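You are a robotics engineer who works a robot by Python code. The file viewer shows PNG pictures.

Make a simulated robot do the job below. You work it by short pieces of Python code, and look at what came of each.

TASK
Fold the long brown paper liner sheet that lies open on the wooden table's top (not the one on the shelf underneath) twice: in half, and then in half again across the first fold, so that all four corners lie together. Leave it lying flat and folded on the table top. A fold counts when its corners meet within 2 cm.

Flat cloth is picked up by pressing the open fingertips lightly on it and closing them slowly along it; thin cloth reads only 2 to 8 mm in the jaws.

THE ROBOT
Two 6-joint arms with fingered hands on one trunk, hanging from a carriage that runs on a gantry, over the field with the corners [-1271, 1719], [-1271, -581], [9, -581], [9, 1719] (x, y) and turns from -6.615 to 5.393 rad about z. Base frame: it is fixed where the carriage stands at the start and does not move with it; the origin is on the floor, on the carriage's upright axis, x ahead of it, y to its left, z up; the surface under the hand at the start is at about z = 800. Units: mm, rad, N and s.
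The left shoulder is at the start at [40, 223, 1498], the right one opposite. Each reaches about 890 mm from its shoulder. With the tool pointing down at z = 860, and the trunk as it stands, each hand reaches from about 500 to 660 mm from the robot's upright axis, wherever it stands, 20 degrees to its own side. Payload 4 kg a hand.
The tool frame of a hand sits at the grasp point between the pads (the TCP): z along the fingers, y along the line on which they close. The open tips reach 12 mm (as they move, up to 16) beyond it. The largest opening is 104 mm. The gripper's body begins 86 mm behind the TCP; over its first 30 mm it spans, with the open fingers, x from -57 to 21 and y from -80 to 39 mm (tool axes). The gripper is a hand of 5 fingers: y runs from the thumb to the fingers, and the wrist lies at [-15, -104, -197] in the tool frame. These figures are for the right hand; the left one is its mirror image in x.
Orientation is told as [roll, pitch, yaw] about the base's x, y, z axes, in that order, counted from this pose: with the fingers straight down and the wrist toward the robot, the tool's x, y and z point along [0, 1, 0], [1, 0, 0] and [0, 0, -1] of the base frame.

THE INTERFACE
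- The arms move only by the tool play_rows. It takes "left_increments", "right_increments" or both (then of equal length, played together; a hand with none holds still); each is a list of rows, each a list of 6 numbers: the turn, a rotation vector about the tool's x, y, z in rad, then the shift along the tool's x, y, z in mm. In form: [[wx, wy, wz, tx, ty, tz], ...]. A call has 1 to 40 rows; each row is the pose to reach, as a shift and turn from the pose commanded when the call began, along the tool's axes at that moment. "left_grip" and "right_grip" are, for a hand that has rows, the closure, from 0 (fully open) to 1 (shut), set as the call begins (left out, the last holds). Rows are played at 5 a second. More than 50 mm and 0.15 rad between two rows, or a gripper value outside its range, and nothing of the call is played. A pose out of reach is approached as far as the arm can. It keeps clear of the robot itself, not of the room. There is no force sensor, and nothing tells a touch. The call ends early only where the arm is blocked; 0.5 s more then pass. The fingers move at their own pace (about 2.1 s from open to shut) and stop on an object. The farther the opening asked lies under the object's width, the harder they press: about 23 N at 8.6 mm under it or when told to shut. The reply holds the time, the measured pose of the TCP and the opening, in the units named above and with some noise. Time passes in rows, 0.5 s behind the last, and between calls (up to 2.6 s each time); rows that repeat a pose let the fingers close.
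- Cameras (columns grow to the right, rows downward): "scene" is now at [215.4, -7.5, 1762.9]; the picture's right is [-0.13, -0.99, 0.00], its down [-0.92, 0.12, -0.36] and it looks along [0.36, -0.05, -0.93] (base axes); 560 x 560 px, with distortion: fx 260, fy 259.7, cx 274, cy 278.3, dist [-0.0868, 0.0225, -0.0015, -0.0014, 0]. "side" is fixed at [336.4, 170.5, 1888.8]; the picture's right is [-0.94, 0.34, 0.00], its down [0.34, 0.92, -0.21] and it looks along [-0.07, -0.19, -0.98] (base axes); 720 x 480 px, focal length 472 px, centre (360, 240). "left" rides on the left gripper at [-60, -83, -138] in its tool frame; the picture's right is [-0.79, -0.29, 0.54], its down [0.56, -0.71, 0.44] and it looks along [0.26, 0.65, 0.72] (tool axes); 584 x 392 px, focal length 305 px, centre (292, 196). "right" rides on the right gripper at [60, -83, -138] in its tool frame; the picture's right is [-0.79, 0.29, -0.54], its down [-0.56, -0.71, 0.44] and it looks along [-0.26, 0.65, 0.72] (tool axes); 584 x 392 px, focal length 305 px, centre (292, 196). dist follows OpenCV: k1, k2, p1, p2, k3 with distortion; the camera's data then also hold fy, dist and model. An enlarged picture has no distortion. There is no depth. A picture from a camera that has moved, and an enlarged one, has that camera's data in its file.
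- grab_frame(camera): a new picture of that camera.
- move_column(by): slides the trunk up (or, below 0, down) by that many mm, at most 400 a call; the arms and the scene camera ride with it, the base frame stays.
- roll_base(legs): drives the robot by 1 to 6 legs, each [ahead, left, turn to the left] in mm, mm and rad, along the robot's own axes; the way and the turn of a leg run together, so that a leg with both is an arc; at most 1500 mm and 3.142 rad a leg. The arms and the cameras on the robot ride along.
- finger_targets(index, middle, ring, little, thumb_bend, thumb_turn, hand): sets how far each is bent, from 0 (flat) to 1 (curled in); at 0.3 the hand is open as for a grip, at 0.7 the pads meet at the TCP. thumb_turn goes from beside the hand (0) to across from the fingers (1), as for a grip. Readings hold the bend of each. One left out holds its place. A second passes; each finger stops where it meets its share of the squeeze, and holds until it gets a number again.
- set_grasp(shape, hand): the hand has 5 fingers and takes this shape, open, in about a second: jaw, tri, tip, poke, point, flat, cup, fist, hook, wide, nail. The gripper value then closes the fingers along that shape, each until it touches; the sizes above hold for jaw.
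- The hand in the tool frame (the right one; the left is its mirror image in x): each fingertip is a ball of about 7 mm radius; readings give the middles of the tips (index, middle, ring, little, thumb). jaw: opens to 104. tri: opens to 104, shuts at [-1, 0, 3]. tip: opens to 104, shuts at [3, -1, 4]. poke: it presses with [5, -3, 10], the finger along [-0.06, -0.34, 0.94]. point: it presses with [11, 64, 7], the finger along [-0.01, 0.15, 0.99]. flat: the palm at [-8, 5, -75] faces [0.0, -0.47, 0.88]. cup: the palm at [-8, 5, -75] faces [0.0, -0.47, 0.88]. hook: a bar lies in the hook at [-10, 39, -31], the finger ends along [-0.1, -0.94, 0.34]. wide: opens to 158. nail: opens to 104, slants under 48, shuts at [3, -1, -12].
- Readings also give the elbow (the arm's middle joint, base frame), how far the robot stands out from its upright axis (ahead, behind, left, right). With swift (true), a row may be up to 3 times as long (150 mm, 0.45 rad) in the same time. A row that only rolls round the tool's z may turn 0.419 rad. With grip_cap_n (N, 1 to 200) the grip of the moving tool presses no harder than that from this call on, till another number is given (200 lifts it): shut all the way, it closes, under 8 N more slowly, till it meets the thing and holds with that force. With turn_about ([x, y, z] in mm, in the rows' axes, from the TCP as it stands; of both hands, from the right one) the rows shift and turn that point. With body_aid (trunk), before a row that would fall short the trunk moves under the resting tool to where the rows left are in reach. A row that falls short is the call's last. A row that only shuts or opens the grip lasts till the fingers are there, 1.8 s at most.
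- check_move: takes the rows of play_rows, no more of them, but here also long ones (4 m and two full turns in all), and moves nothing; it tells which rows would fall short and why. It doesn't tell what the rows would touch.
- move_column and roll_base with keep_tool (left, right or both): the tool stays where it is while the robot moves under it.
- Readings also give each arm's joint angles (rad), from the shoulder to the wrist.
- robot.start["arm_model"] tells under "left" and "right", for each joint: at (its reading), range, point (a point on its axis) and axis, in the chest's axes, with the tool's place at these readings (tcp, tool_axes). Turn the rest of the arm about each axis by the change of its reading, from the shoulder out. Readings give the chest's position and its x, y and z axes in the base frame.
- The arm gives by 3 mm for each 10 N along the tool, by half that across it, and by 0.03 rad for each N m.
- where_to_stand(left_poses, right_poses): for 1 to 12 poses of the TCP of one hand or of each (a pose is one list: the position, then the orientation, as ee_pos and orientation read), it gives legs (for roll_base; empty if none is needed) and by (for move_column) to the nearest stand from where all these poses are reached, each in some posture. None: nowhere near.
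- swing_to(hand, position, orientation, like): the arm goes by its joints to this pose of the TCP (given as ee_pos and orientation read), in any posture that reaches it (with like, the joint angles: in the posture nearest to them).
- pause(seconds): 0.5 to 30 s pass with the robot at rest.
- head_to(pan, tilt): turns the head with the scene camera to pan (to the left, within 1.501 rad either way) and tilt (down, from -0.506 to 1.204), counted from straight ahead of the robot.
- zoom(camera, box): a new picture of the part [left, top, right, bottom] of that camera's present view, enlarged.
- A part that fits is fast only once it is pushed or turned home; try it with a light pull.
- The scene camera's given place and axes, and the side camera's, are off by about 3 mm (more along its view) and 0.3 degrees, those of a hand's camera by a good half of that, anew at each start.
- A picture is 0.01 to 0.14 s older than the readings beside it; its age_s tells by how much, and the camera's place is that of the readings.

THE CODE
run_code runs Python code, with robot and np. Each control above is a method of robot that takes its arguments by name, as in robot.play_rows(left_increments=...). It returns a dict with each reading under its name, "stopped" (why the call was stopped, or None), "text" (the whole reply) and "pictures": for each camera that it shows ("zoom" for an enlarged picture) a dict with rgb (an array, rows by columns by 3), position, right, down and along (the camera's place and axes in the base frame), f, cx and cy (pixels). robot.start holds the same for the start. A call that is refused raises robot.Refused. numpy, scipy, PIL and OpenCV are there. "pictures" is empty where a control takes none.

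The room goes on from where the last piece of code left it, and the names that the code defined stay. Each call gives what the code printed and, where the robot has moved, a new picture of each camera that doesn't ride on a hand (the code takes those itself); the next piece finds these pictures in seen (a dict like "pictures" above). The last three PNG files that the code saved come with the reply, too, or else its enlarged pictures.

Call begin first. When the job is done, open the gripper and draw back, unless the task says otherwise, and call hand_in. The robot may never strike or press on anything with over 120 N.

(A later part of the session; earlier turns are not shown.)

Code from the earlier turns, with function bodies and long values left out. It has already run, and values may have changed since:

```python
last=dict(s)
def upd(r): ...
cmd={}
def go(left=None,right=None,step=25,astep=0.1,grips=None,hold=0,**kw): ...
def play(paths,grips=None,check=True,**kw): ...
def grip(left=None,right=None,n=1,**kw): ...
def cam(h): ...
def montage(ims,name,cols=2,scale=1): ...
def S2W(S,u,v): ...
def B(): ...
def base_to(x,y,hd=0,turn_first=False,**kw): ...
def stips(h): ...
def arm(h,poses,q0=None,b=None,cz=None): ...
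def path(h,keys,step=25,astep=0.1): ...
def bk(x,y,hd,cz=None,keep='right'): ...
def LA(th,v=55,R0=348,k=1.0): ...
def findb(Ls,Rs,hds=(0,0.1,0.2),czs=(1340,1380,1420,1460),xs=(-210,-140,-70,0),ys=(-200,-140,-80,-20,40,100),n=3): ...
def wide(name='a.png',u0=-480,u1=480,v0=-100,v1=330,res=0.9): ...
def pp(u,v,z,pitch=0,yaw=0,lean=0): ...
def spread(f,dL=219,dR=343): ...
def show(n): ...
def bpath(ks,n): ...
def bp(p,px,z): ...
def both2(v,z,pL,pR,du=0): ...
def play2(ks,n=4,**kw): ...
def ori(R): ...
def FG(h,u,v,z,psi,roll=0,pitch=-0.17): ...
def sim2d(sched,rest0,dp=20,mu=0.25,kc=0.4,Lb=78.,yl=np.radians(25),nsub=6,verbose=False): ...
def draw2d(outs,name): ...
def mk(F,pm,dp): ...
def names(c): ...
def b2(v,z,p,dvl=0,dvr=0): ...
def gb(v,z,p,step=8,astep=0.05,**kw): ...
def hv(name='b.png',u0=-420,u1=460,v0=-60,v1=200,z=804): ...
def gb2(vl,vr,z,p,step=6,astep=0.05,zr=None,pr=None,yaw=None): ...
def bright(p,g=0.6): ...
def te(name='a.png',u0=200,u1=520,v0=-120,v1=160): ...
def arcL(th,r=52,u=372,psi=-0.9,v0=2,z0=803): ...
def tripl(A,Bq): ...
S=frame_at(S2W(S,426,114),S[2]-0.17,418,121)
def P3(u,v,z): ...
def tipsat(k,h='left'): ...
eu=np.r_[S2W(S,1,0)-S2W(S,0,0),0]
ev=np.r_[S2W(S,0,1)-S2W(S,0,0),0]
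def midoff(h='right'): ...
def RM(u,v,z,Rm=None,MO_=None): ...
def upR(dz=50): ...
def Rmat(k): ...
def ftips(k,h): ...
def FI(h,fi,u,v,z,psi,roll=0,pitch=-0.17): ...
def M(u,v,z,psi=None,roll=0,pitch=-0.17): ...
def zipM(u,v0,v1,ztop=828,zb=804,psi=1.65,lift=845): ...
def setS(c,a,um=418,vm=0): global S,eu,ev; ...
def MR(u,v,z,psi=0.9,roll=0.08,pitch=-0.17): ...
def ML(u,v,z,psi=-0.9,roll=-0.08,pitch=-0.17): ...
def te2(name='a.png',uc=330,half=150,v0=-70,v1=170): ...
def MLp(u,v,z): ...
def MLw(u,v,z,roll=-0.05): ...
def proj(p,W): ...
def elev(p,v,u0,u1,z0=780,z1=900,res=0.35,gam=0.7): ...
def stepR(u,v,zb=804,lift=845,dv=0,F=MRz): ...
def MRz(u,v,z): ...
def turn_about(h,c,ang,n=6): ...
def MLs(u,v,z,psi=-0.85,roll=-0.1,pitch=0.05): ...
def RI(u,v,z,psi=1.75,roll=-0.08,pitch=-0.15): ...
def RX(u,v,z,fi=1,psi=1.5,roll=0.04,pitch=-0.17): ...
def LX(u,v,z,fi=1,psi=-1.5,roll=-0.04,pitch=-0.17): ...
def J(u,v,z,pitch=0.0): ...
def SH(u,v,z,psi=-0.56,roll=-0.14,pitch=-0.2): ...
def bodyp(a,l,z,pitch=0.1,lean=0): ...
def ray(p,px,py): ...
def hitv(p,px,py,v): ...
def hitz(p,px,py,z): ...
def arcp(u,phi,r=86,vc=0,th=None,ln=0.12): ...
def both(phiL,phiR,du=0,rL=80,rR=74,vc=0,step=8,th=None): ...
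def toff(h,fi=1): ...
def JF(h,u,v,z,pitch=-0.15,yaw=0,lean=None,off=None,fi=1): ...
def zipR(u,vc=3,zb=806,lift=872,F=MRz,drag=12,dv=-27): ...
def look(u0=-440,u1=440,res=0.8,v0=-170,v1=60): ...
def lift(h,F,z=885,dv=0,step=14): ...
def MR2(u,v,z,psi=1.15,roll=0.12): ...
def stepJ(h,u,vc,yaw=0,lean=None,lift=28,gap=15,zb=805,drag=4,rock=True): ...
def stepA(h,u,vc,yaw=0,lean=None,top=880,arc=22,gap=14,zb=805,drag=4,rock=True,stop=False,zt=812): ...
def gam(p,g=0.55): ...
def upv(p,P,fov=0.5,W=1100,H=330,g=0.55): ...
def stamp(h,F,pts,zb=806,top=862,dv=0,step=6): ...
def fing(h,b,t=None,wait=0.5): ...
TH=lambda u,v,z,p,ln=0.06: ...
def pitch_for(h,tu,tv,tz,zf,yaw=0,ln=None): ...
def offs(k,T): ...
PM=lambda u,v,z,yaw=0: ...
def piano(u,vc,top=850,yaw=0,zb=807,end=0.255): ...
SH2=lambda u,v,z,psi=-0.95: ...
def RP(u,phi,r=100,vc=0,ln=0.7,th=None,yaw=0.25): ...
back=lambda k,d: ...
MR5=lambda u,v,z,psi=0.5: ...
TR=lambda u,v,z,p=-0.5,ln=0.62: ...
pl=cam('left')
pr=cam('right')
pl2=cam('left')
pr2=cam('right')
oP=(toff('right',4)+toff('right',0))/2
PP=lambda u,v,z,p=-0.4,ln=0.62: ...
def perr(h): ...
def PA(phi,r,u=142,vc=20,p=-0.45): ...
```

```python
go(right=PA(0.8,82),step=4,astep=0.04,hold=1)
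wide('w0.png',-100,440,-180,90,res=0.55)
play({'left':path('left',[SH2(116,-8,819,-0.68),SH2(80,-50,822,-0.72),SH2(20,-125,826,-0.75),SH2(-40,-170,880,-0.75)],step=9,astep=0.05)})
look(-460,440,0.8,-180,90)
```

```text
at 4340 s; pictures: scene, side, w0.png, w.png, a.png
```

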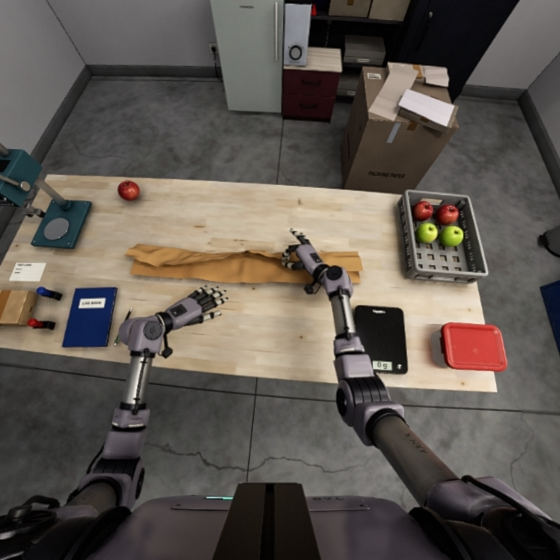

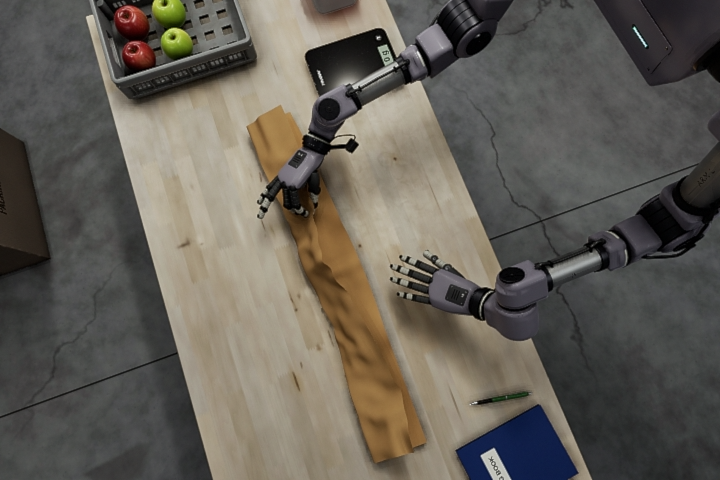

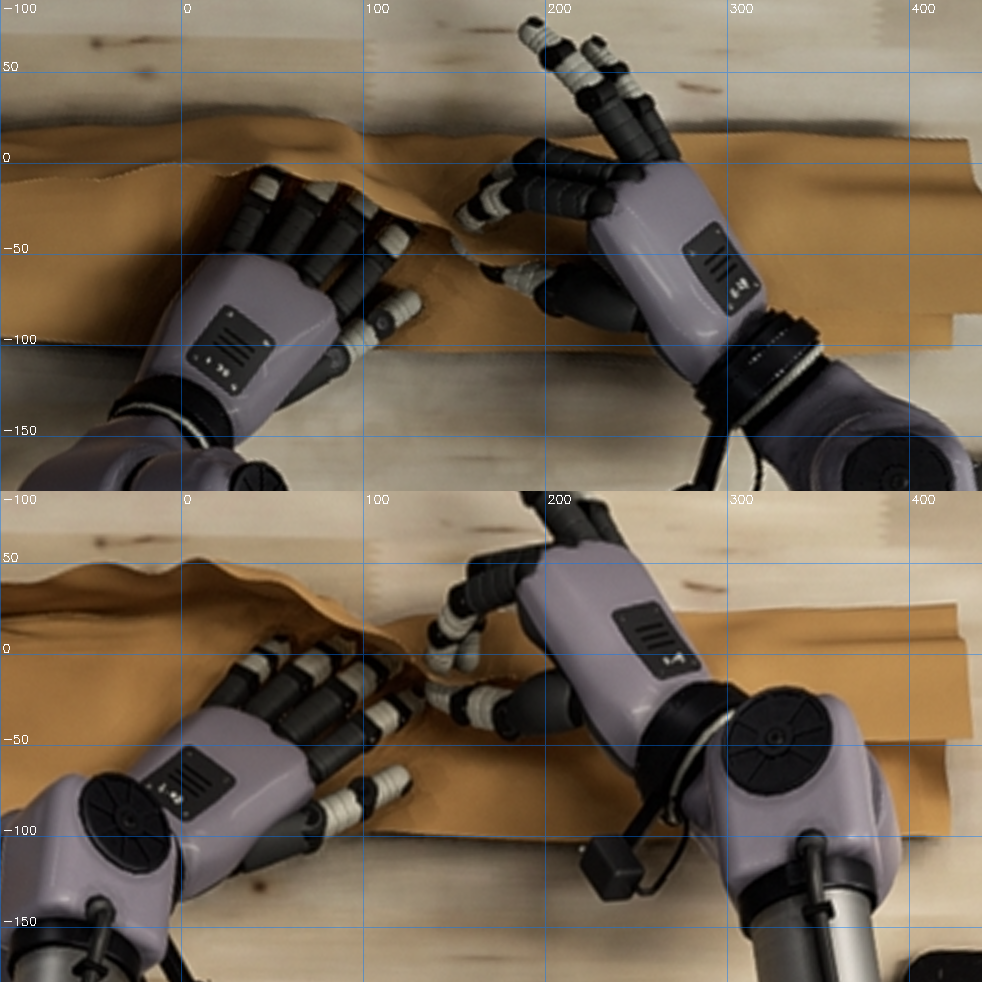

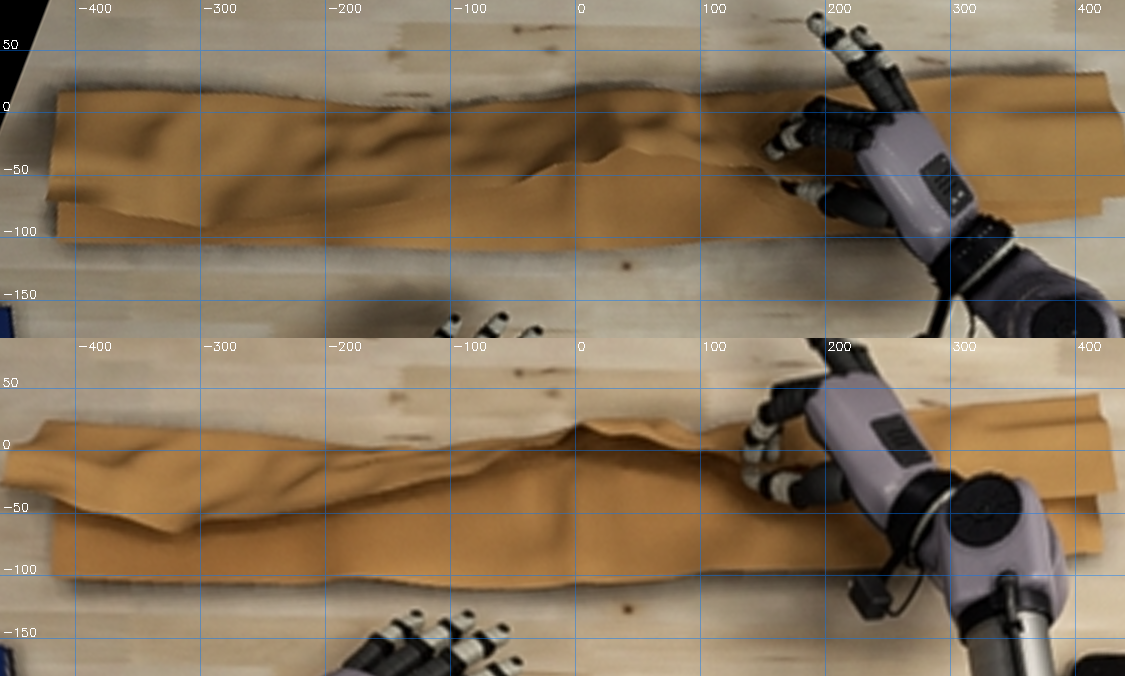

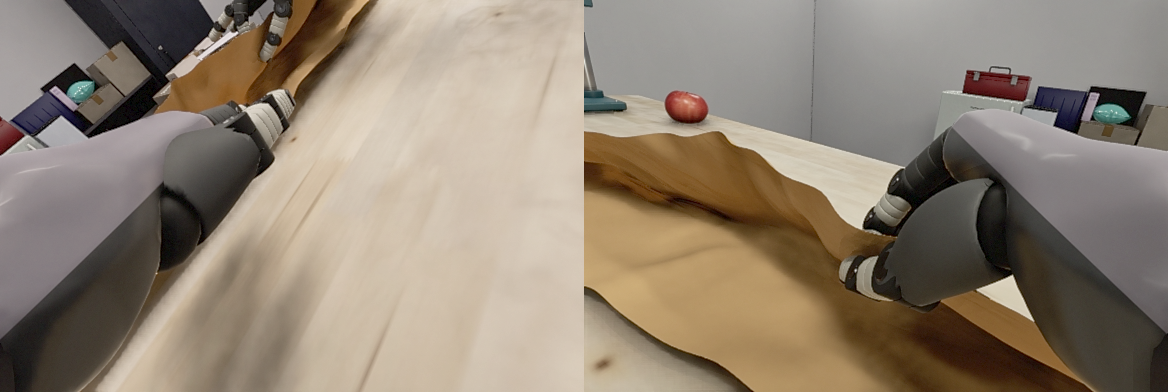

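```python
play({'right':[cmd['right']]},check=False,grip_cap_n=200)
upd(robot.finger_targets(hand='right',index=0.3,middle=0.3)); upd(robot.pause(seconds=1.0))
t=stips('right')[4]; print(t)
play({'right':path('right',[TR(t[0]+5,t[1]-25,t[2]-6,-0.45),TR(t[0]+20,t[1]-75,t[2]-2,-0.45)],step=6)})
play({'right':path('right',[TR(t[0]+50,t[1]-130,t[2]+60,-0.45)],step=15)})
look(-460,440,0.8,-180,90)
```

```text
[142.0, -39.0, 863.0]
at 4348 s; pictures: scene, side, w.png, a.png
```

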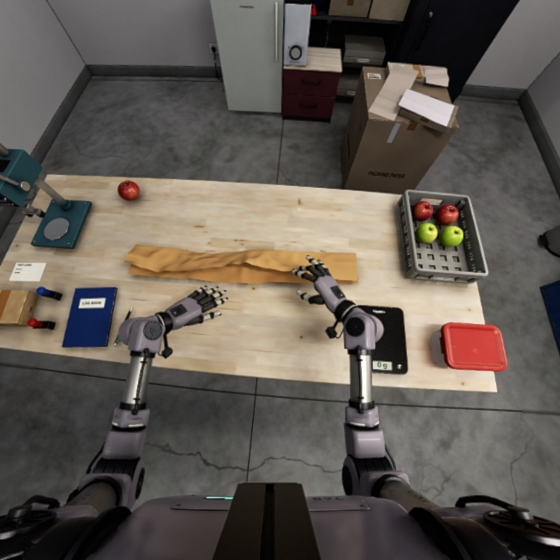

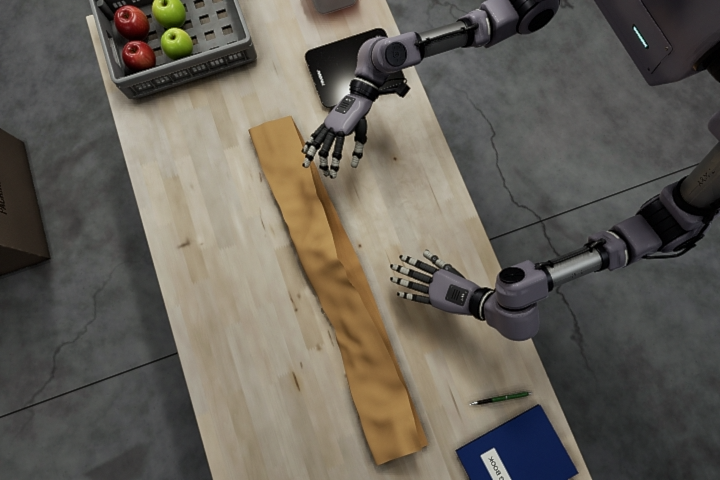

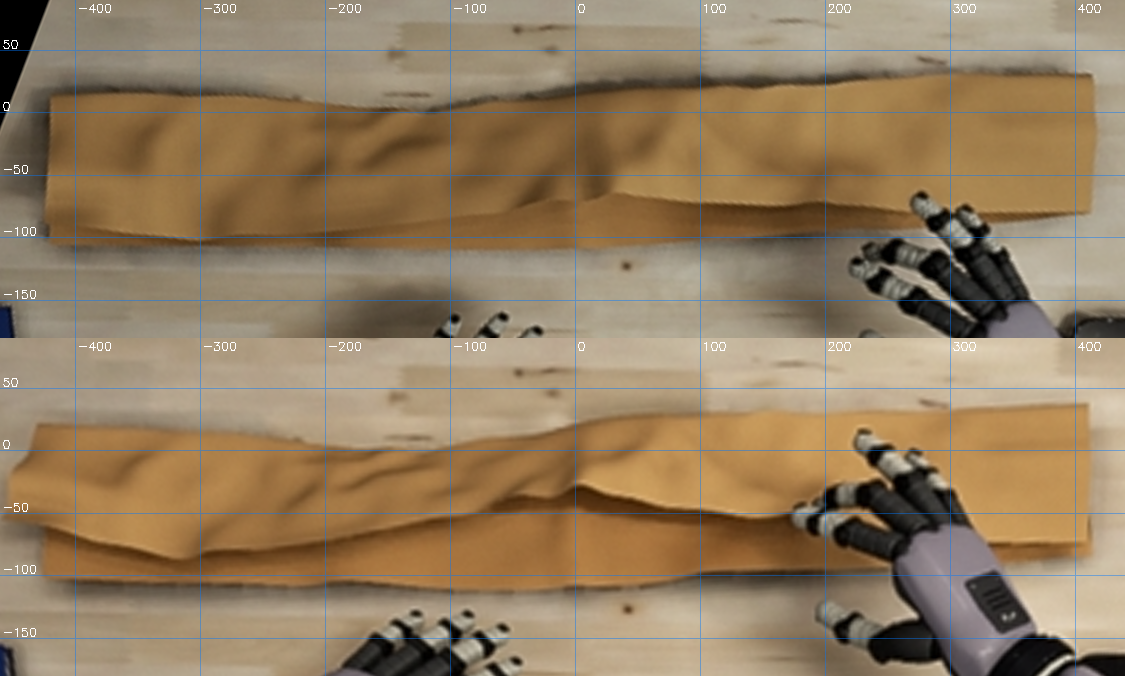

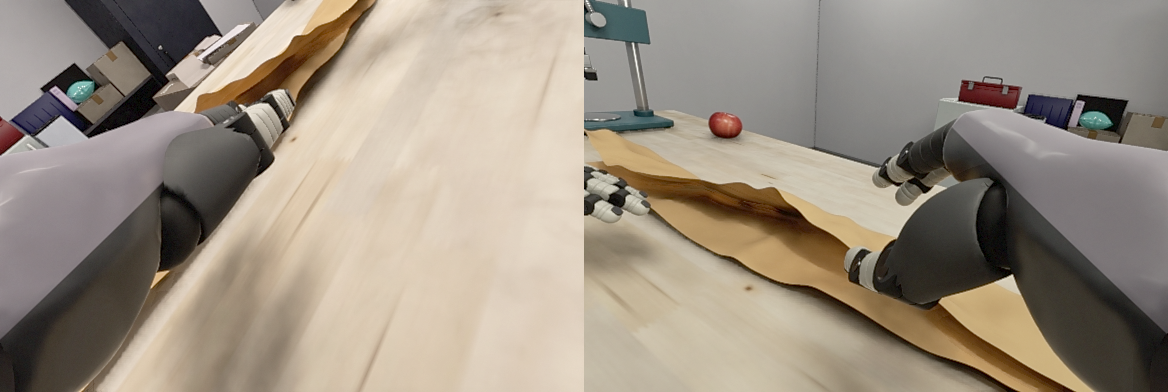

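```python
setS(S2W(S,0,17),0.015+0.045,0,0); print(S)
go(right=pp(280,-180,950,-0.25,0.4,0.2),step=20,astep=0.1)
upd(robot.set_grasp(shape='flat',hand='right')); grip(right=0.4,n=3,grip_cap_n=200)
MR7=lambda u,v,z,psi=0.62: FI('right',1,u,v,z,psi,0.14,-0.2)
print(ftips(MR7(0,0,807),'right').round(0).tolist())
Ls=[SH2(50,-95,804,-0.72)]; Rs=[MR7(125,-80,880),MR7(125,-110,810)]
print(arm('left',Ls).round(2),arm('right',Rs).round(2))
b=findb(Ls+[SH2(60,-20,806,-0.9)],Rs,hds=(0.0,0.1),czs=(1400,),xs=(-280,-240,-200),ys=(-130,-100,-70,-40),n=3)
wide('w.png',-460,440,-180,90,res=0.8)
```

```text
[402.436   9.587   0.06 ]
[[-13.0, -23.0, 812.0], [0.0, -0.0, 807.0], [25.0, 6.0, 806.0], [61.0, 0.0, 810.0], [-6.0, -71.0, 830.0]]
[[ 0.    0.34  0.33  0.12 -0.07  0.    1.27  0.71 -0.9  -1.01]] [[ 0.    0.43  0.14  0.04 -0.26  0.    1.55  0.37 -0.99 -0.72]
 [ 0.    0.36  0.17  0.   -0.23  0.    1.38  0.49 -0.8  -0.85]]
(-0.06, 0.0, 1400, -240, -70, [0.0, 0.22, 0.22, -0.18, 0.88, 1062.78, -0.83], [0.0, 0.36, 0.26, -0.14, 1.41, 1058.16, -0.89])
(-0.07, 0.1, 1400, -240, -100, [0.0, 0.14, 0.21, -0.19, 0.67, 1066.38, -0.87], [0.0, 0.36, 0.27, -0.13, 1.47, 1056.69, -0.83])
(-0.08, 0.0, 1400, -200, -70, [0.0, 0.3, 0.2, -0.2, 1.11, 1061.07, -0.85], [0.0, 0.37, 0.25, -0.16, 1.54, 1057.19, -0.91])
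at 4356 s; pictures: scene, side, w.png
```

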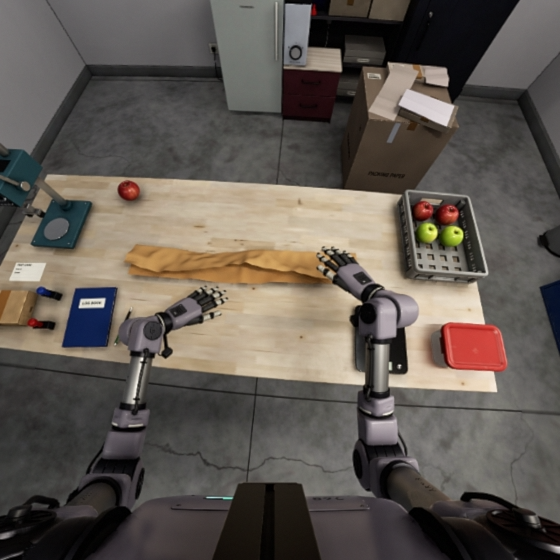

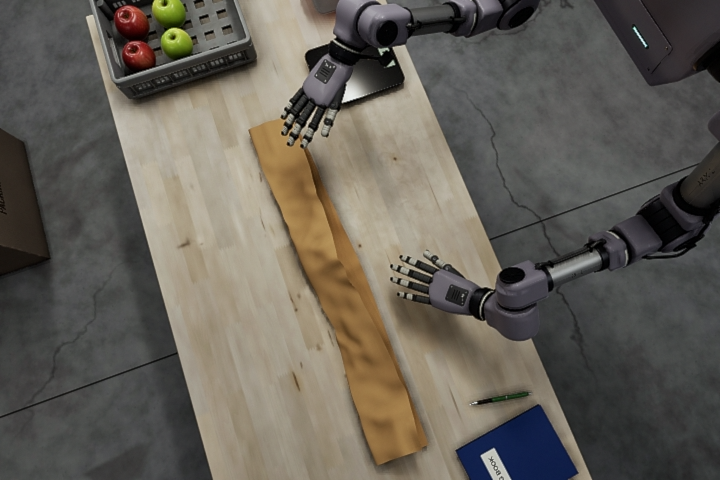

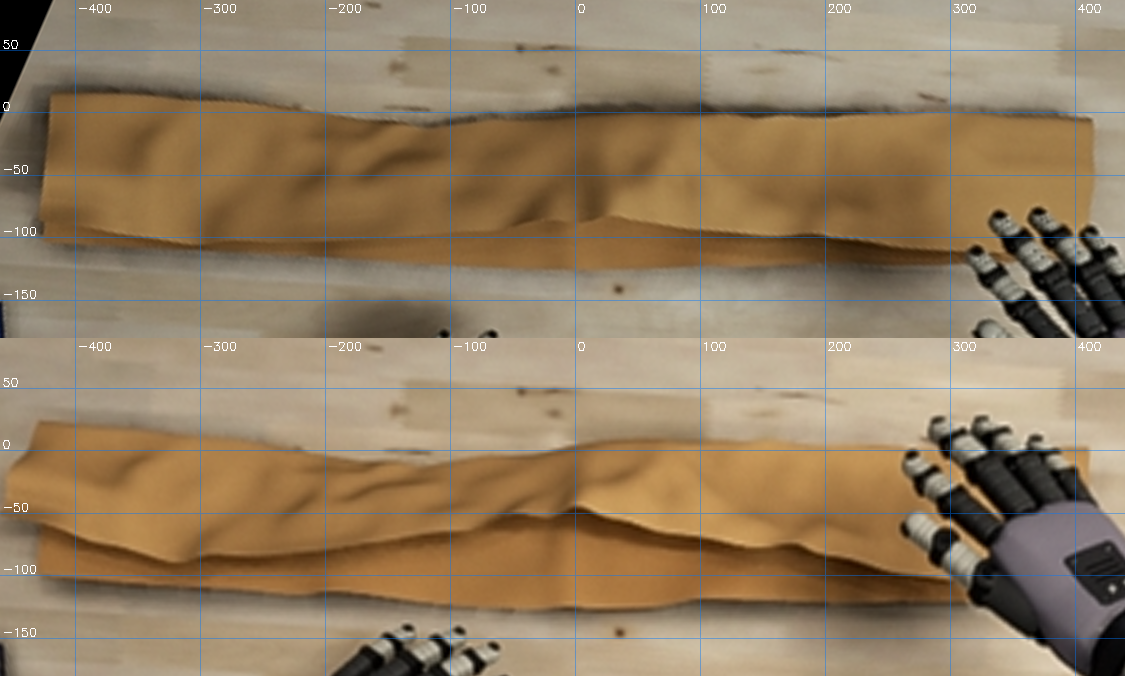

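```python
base_to(-240,-80,0.03); print(B())
play({'left':path('left',[SH2(20,-135,850,-0.72),SH2(40,-98,822,-0.72)],step=14)})
play({'left':path('left',[SH2(40,-96,805,-0.72)],step=5)})
play({'right':path('right',[MR7(140,-58,890)],step=20)})
wide('w0.png',-100,440,-180,90,res=0.55)
play({'right':path('right',[MR7(140,-60,852),MR7(140,-73,832),MR7(140,-84,816)],step=5)})
print(stips('left'),stips('right'))
look(-100,440,0.55,-180,90)
```

```text
[-238.3, -80.5, 0.029]
[[50.0, -119.0, 813.0], [41.0, -95.0, 806.0], [15.0, -87.0, 806.0], [-20.0, -88.0, 810.0], [40.0, -169.0, 830.0]] [[128.0, -110.0, 818.0], [141.0, -84.0, 816.0], [166.0, -78.0, 818.0], [201.0, -83.0, 819.0], [133.0, -155.0, 841.0]]
at 4373 s; pictures: scene, side, w0.png, w.png, a.png
```

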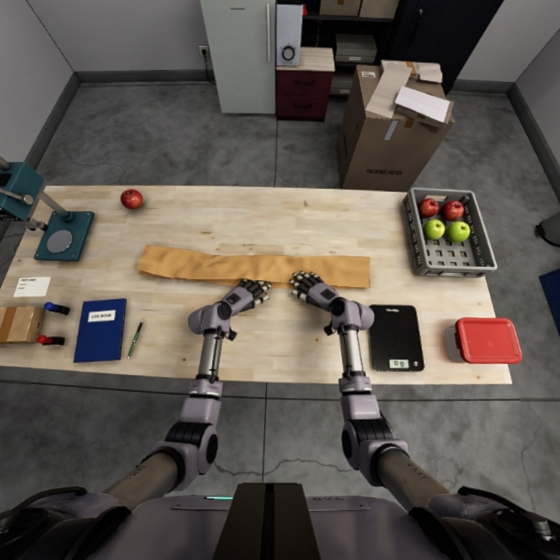

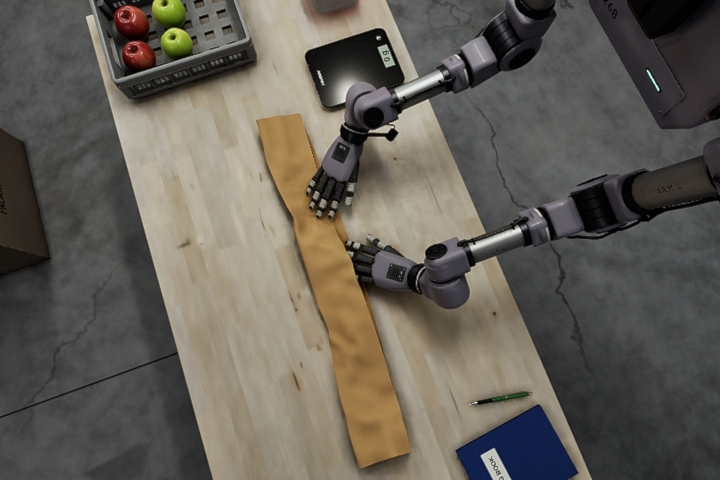

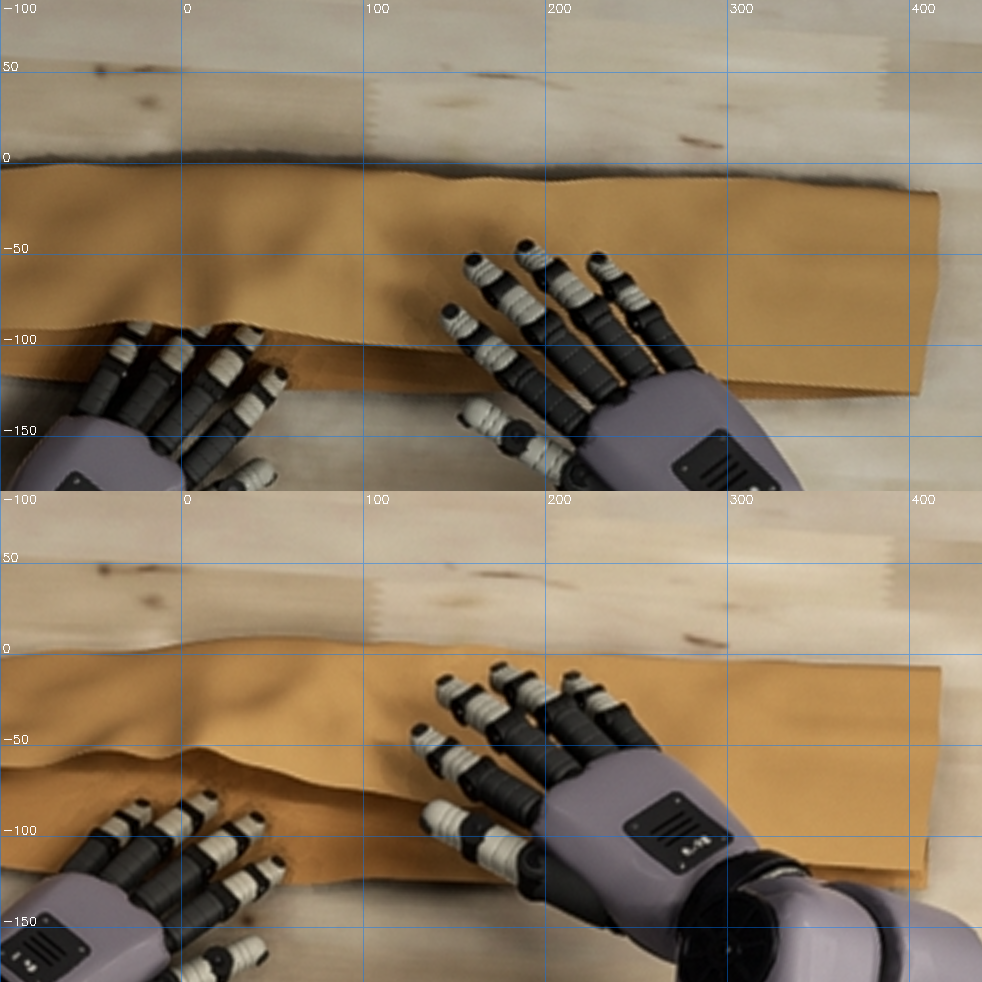

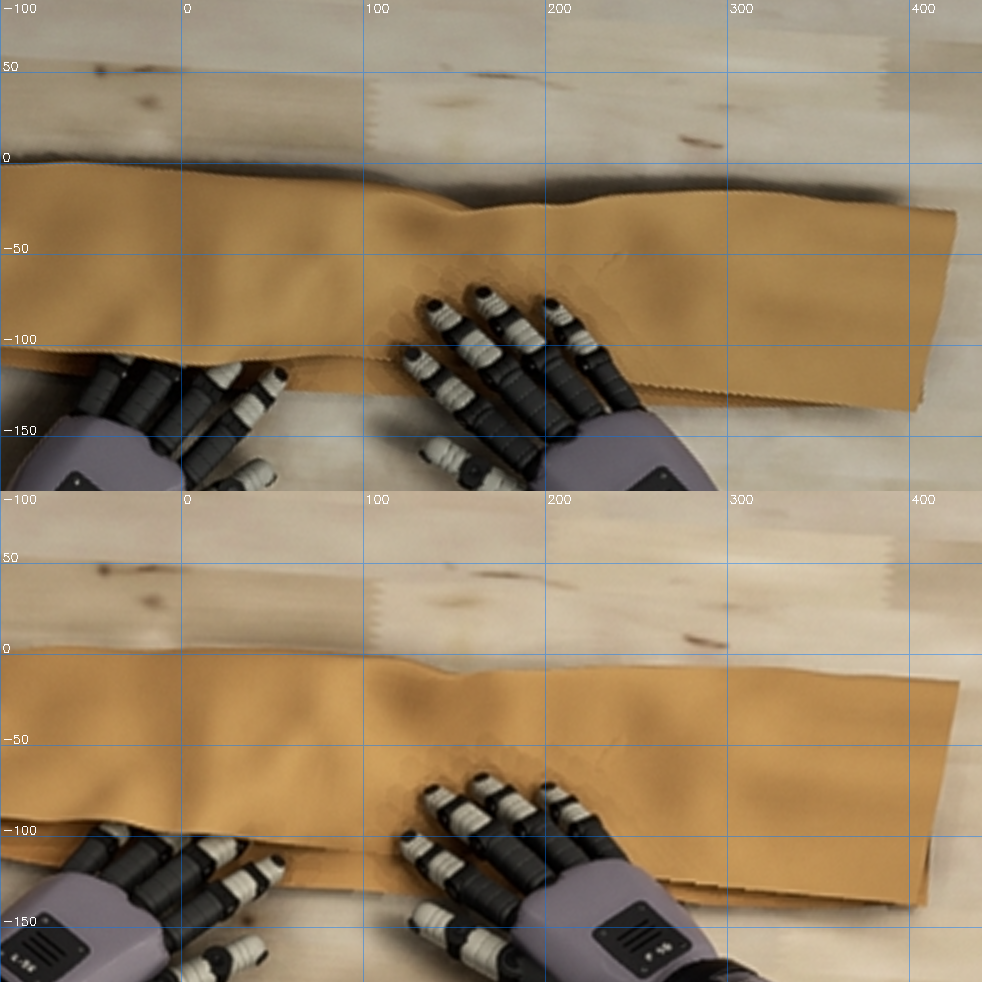

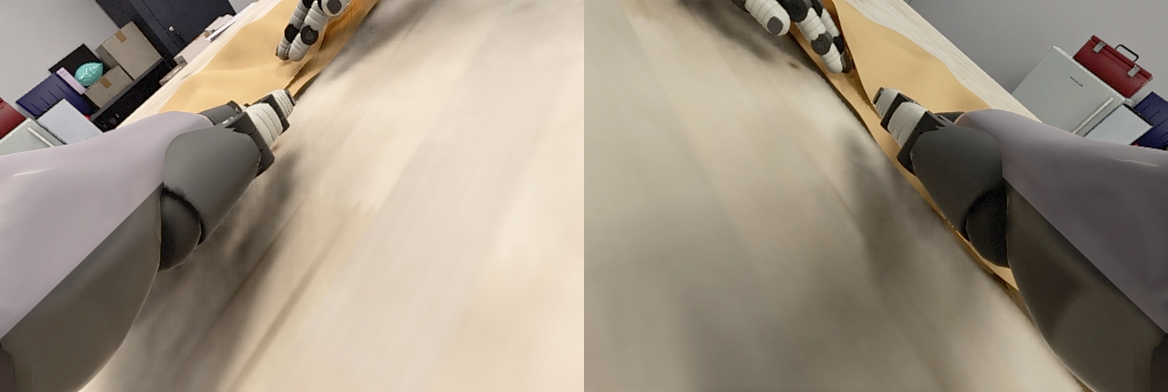

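```python
play({'right':path('right',[MR7(140,-92,811),MR7(140,-96,805)],step=3)})
print(stips('right'))
wide('w0.png',-100,440,-180,90,res=0.55)
ML3=lambda u,v,z,psi=-1.1: FI('left',1,u,v,z,psi,-0.12,-0.17)
print(ftips(ML3(0,0,807),'left').round(0).tolist(), arm('left',[ML3(165,-28,807),ML3(100,-28,807)]).round(2))
b=findb([ML3(170,-28,807),ML3(60,-28,807)],[cmd['right']],hds=(-0.2,-0.1,0.0,0.1),czs=(1400,),xs=(-280,-240,-200,-160),ys=(-130,-100,-70,-40,-10,20),n=3)
play({'left':path('left',[SH2(40,-98,815,-0.72),SH2(5,-150,822,-0.72),SH2(-20,-170,880,-0.75)],step=8)})
look(-100,440,0.55,-180,90)
```

```text
[[129.0, -121.0, 808.0], [141.0, -94.0, 807.0], [167.0, -86.0, 809.0], [202.0, -93.0, 811.0], [134.0, -166.0, 831.0]]
[[1.0, -26.0, 812.0], [-0.0, 0.0, 807.0], [-20.0, 17.0, 807.0], [-54.0, 28.0, 812.0], [-27.0, -66.0, 831.0]] [[ 0.04  0.07  0.13  0.81 -0.2   0.    0.17  0.87 -0.73 -1.47]
 [ 0.    0.04  0.18  0.79 -0.11  0.    0.22  0.94 -0.84 -1.55]]
(-0.03, -0.1, 1400, -240, -70, [0.0, 0.14, 0.25, -0.15, 0.66, 1102.46, -0.87], [0.0, 0.34, 0.25, -0.15, 1.25, 1066.19, -0.92])
(-0.04, -0.2, 1400, -240, -40, [0.0, 0.2, 0.28, -0.12, 0.82, 1086.36, -0.86], [0.0, 0.32, 0.24, -0.16, 1.15, 1073.76, -0.96])
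(-0.04, -0.2, 1400, -200, -40, [0.0, 0.3, 0.25, -0.15, 1.06, 1068.38, -0.92], [0.0, 0.37, 0.24, -0.16, 1.32, 1063.64, -1.0])
at 4381 s; pictures: scene, side, w0.png, w.png, a.png
```

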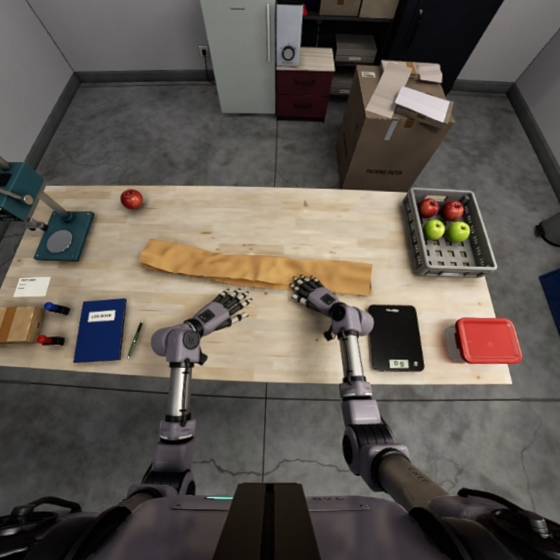

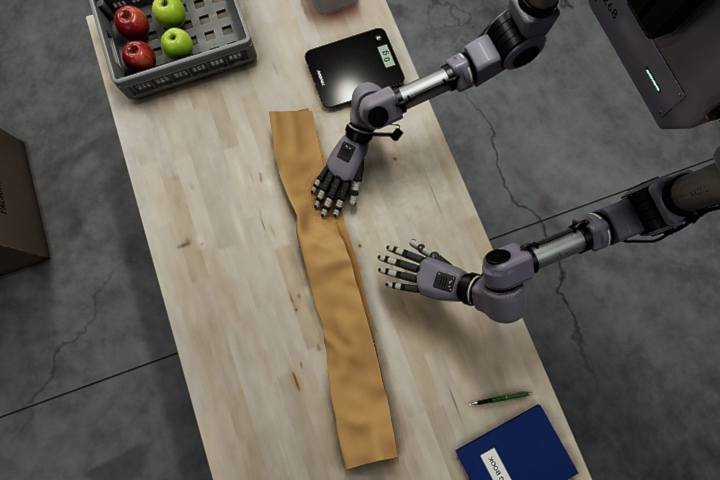

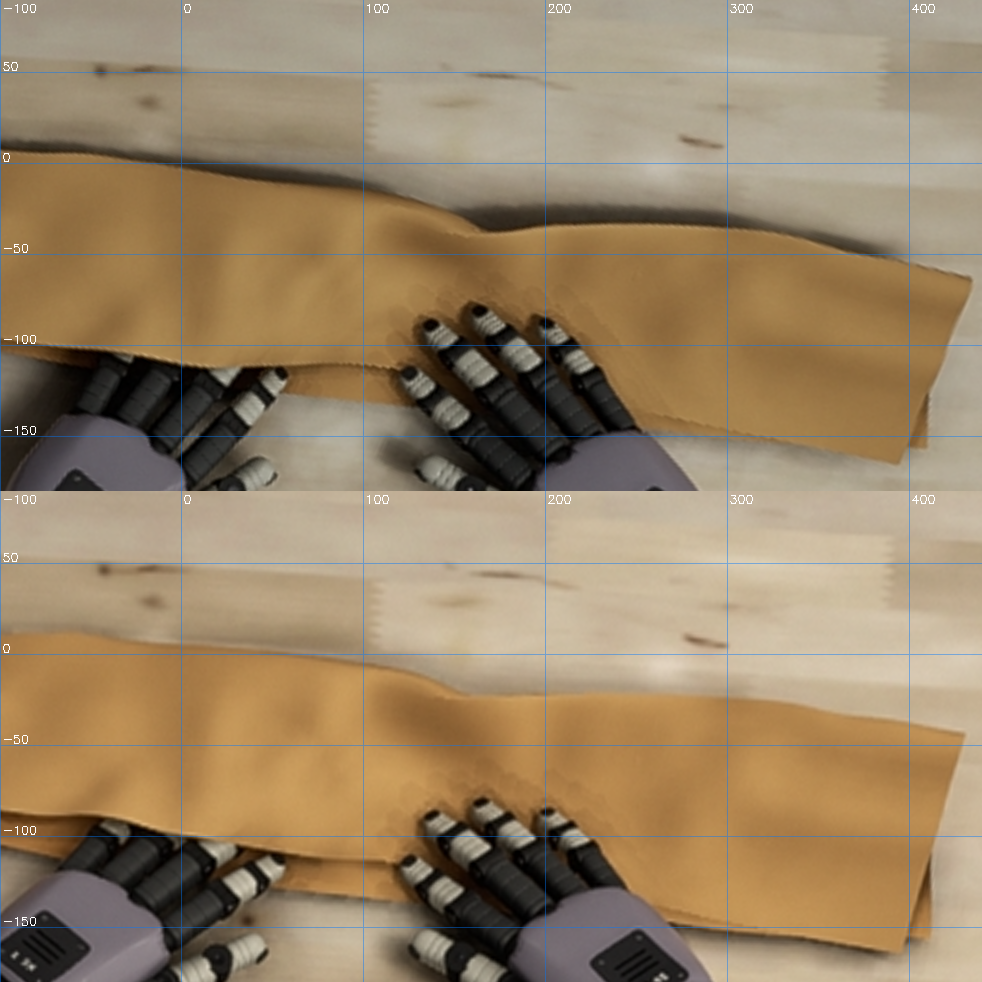

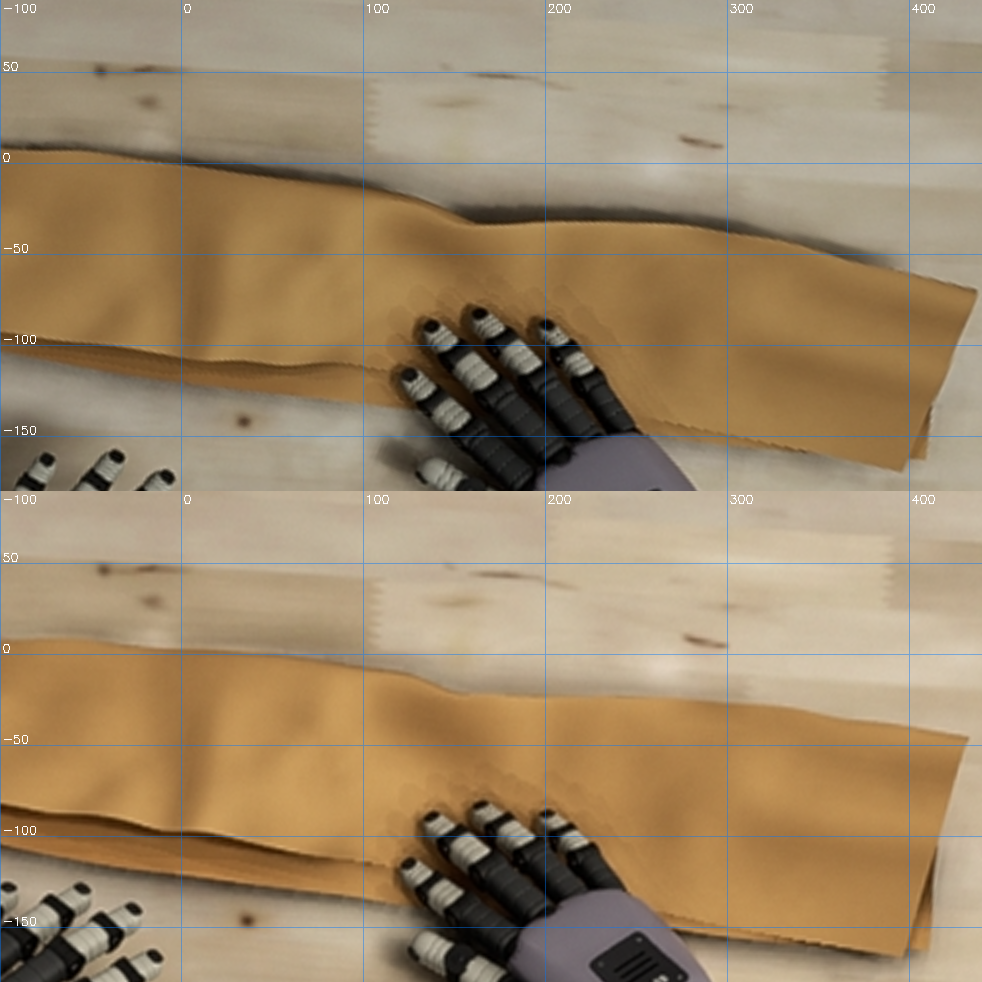

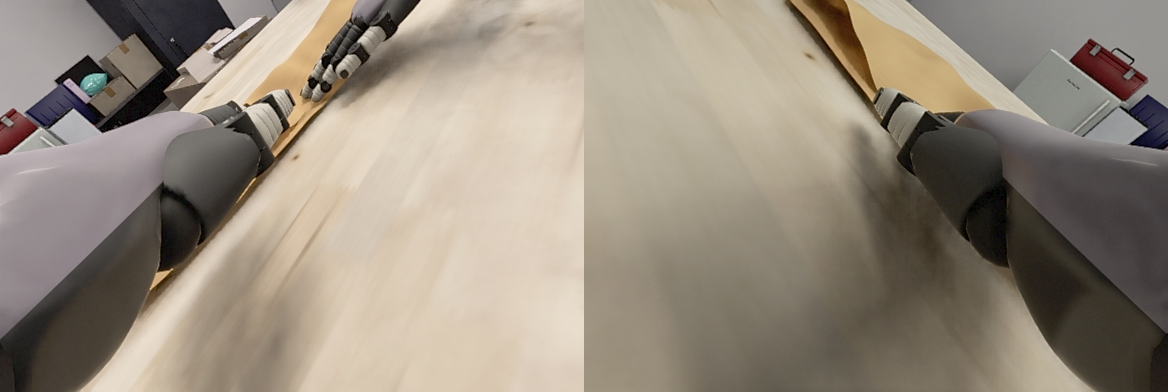

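```python
go(left=ML3(-20,-120,920),step=15)
bk(-235,-60,-0.11,None,keep='right')
go(right=MR7(140,-96,804),step=3,hold=1); print(stips('right'))
play({'left':path('left',[ML3(100,-35,890,-1.15),ML3(158,-33,860,-1.15)],step=18)})
wide('w0.png',-100,440,-180,90,res=0.55)
play({'left':path('left',[ML3(158,-34,824,-1.15)],step=5)})
print(stips('left'))
look(-100,440,0.55,-180,90)
```

```text
[-237.2, -62.8, -0.11] None [ 186.8 -183.6  767.6] [ -55.1 -161.3  882.7]
[[126.0, -123.0, 808.0], [138.0, -97.0, 807.0], [164.0, -90.0, 806.0], [199.0, -96.0, 810.0], [131.0, -169.0, 830.0]]
[[157.0, -59.0, 831.0], [156.0, -34.0, 824.0], [139.0, -14.0, 825.0], [106.0, -2.0, 829.0], [127.0, -100.0, 849.0]]
at 4399 s; pictures: scene, side, w0.png, w.png, a.png
```

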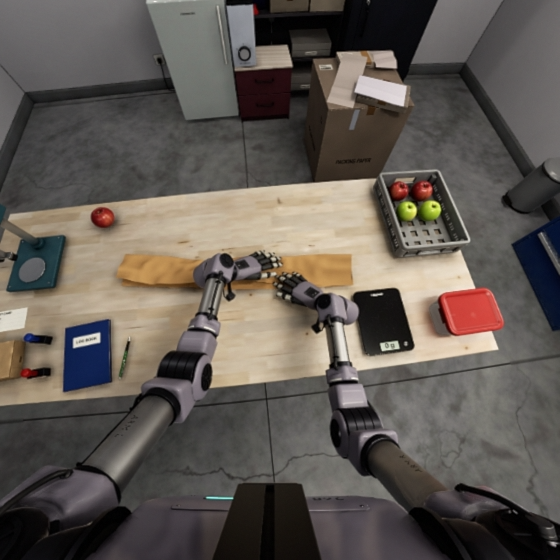

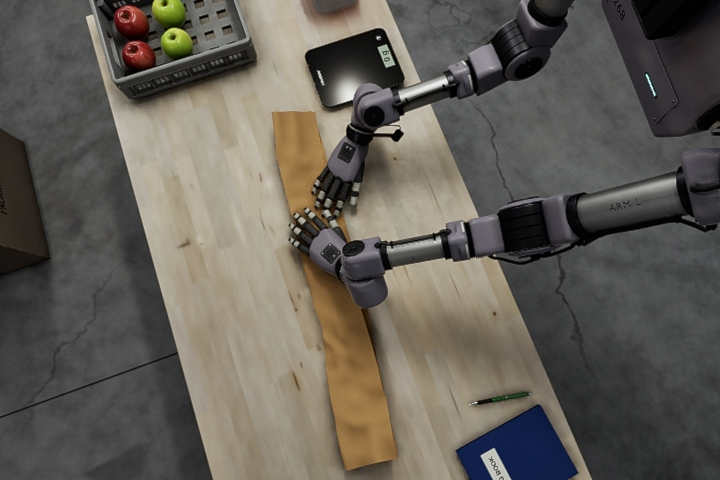

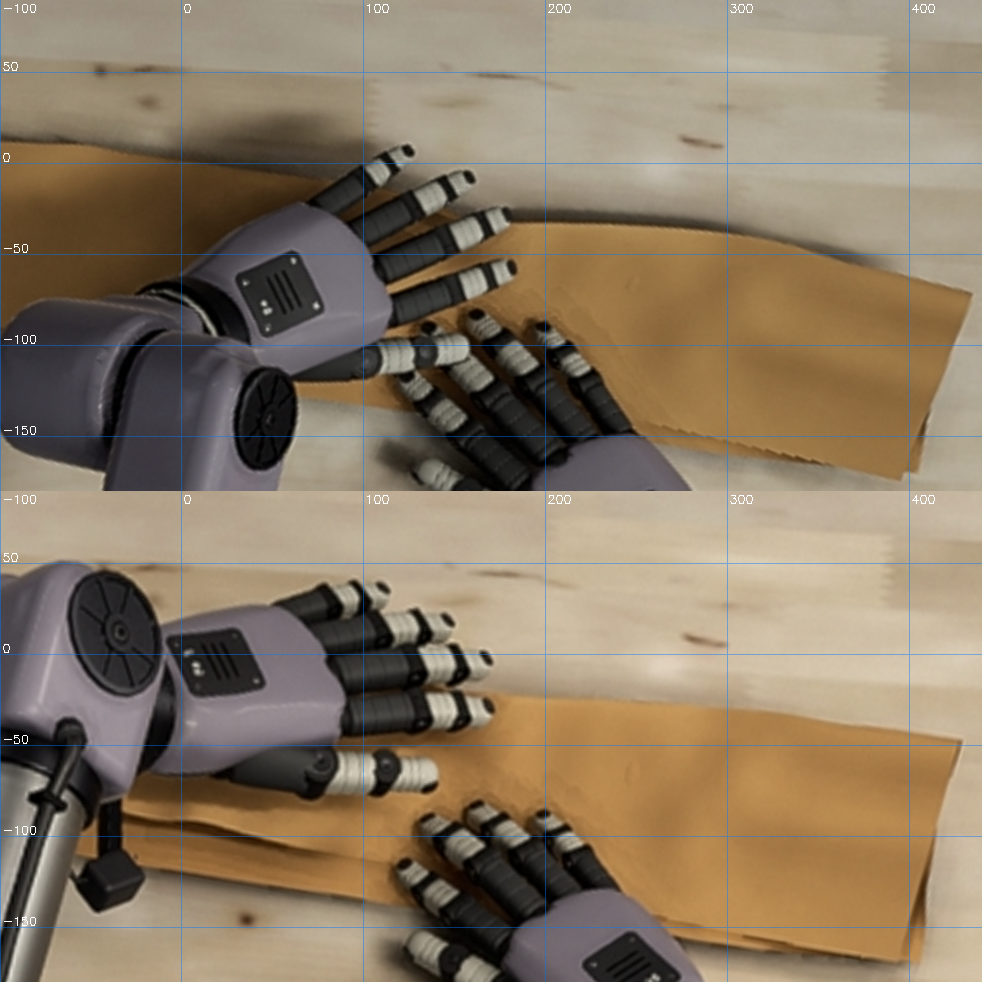

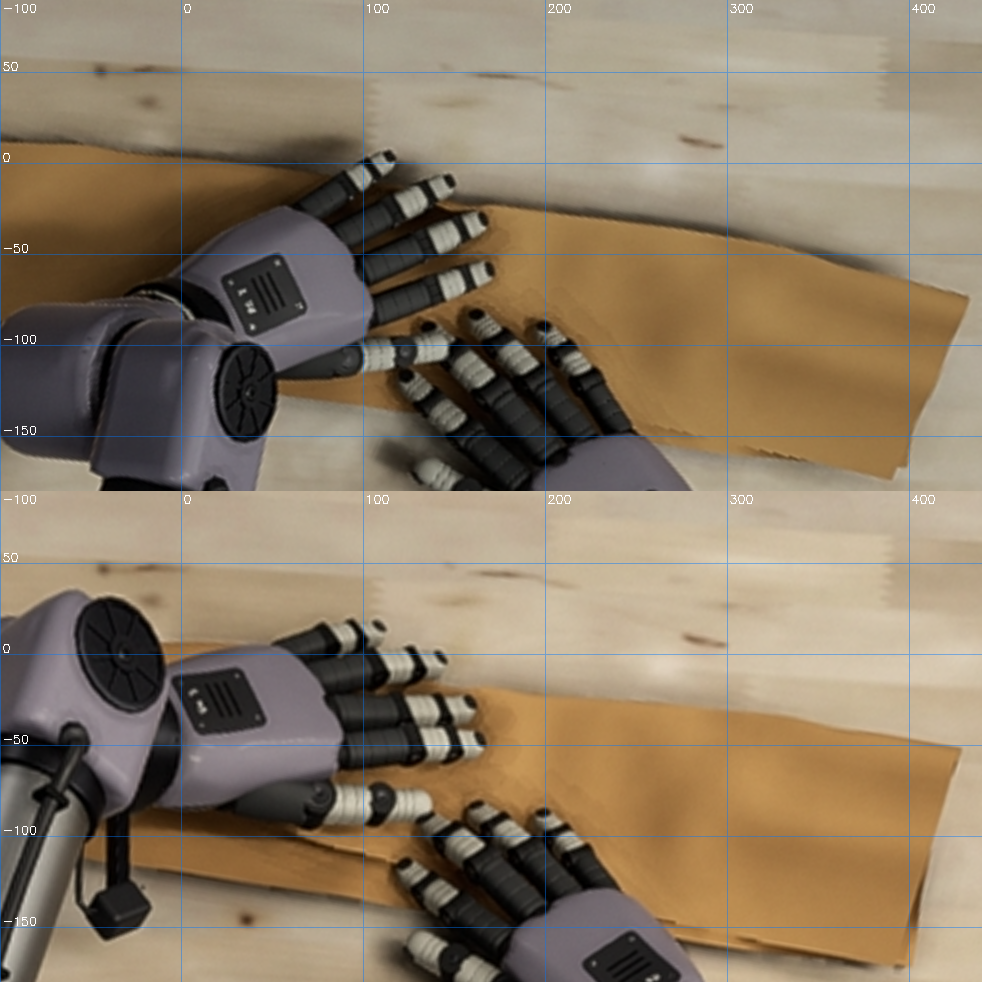

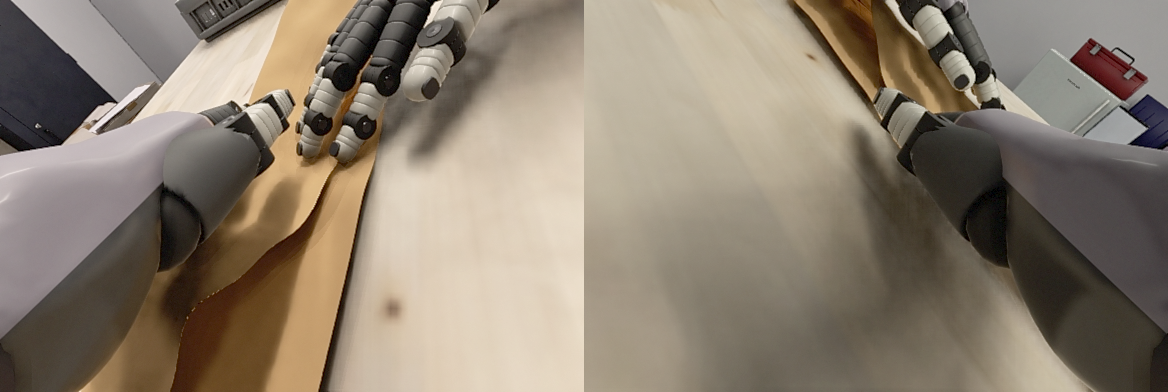

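```python
play({'left':path('left',[ML3(158,-36,814,-1.15),ML3(158,-37,806,-1.15)],step=3)})
print(stips('left'))
look(-100,440,0.55,-180,90)
```

```text
[[159.0, -60.0, 816.0], [159.0, -34.0, 811.0], [141.0, -16.0, 810.0], [108.0, -3.0, 817.0], [129.0, -102.0, 834.0]]
at 4404 s; pictures: scene, side, w.png, a.png
```

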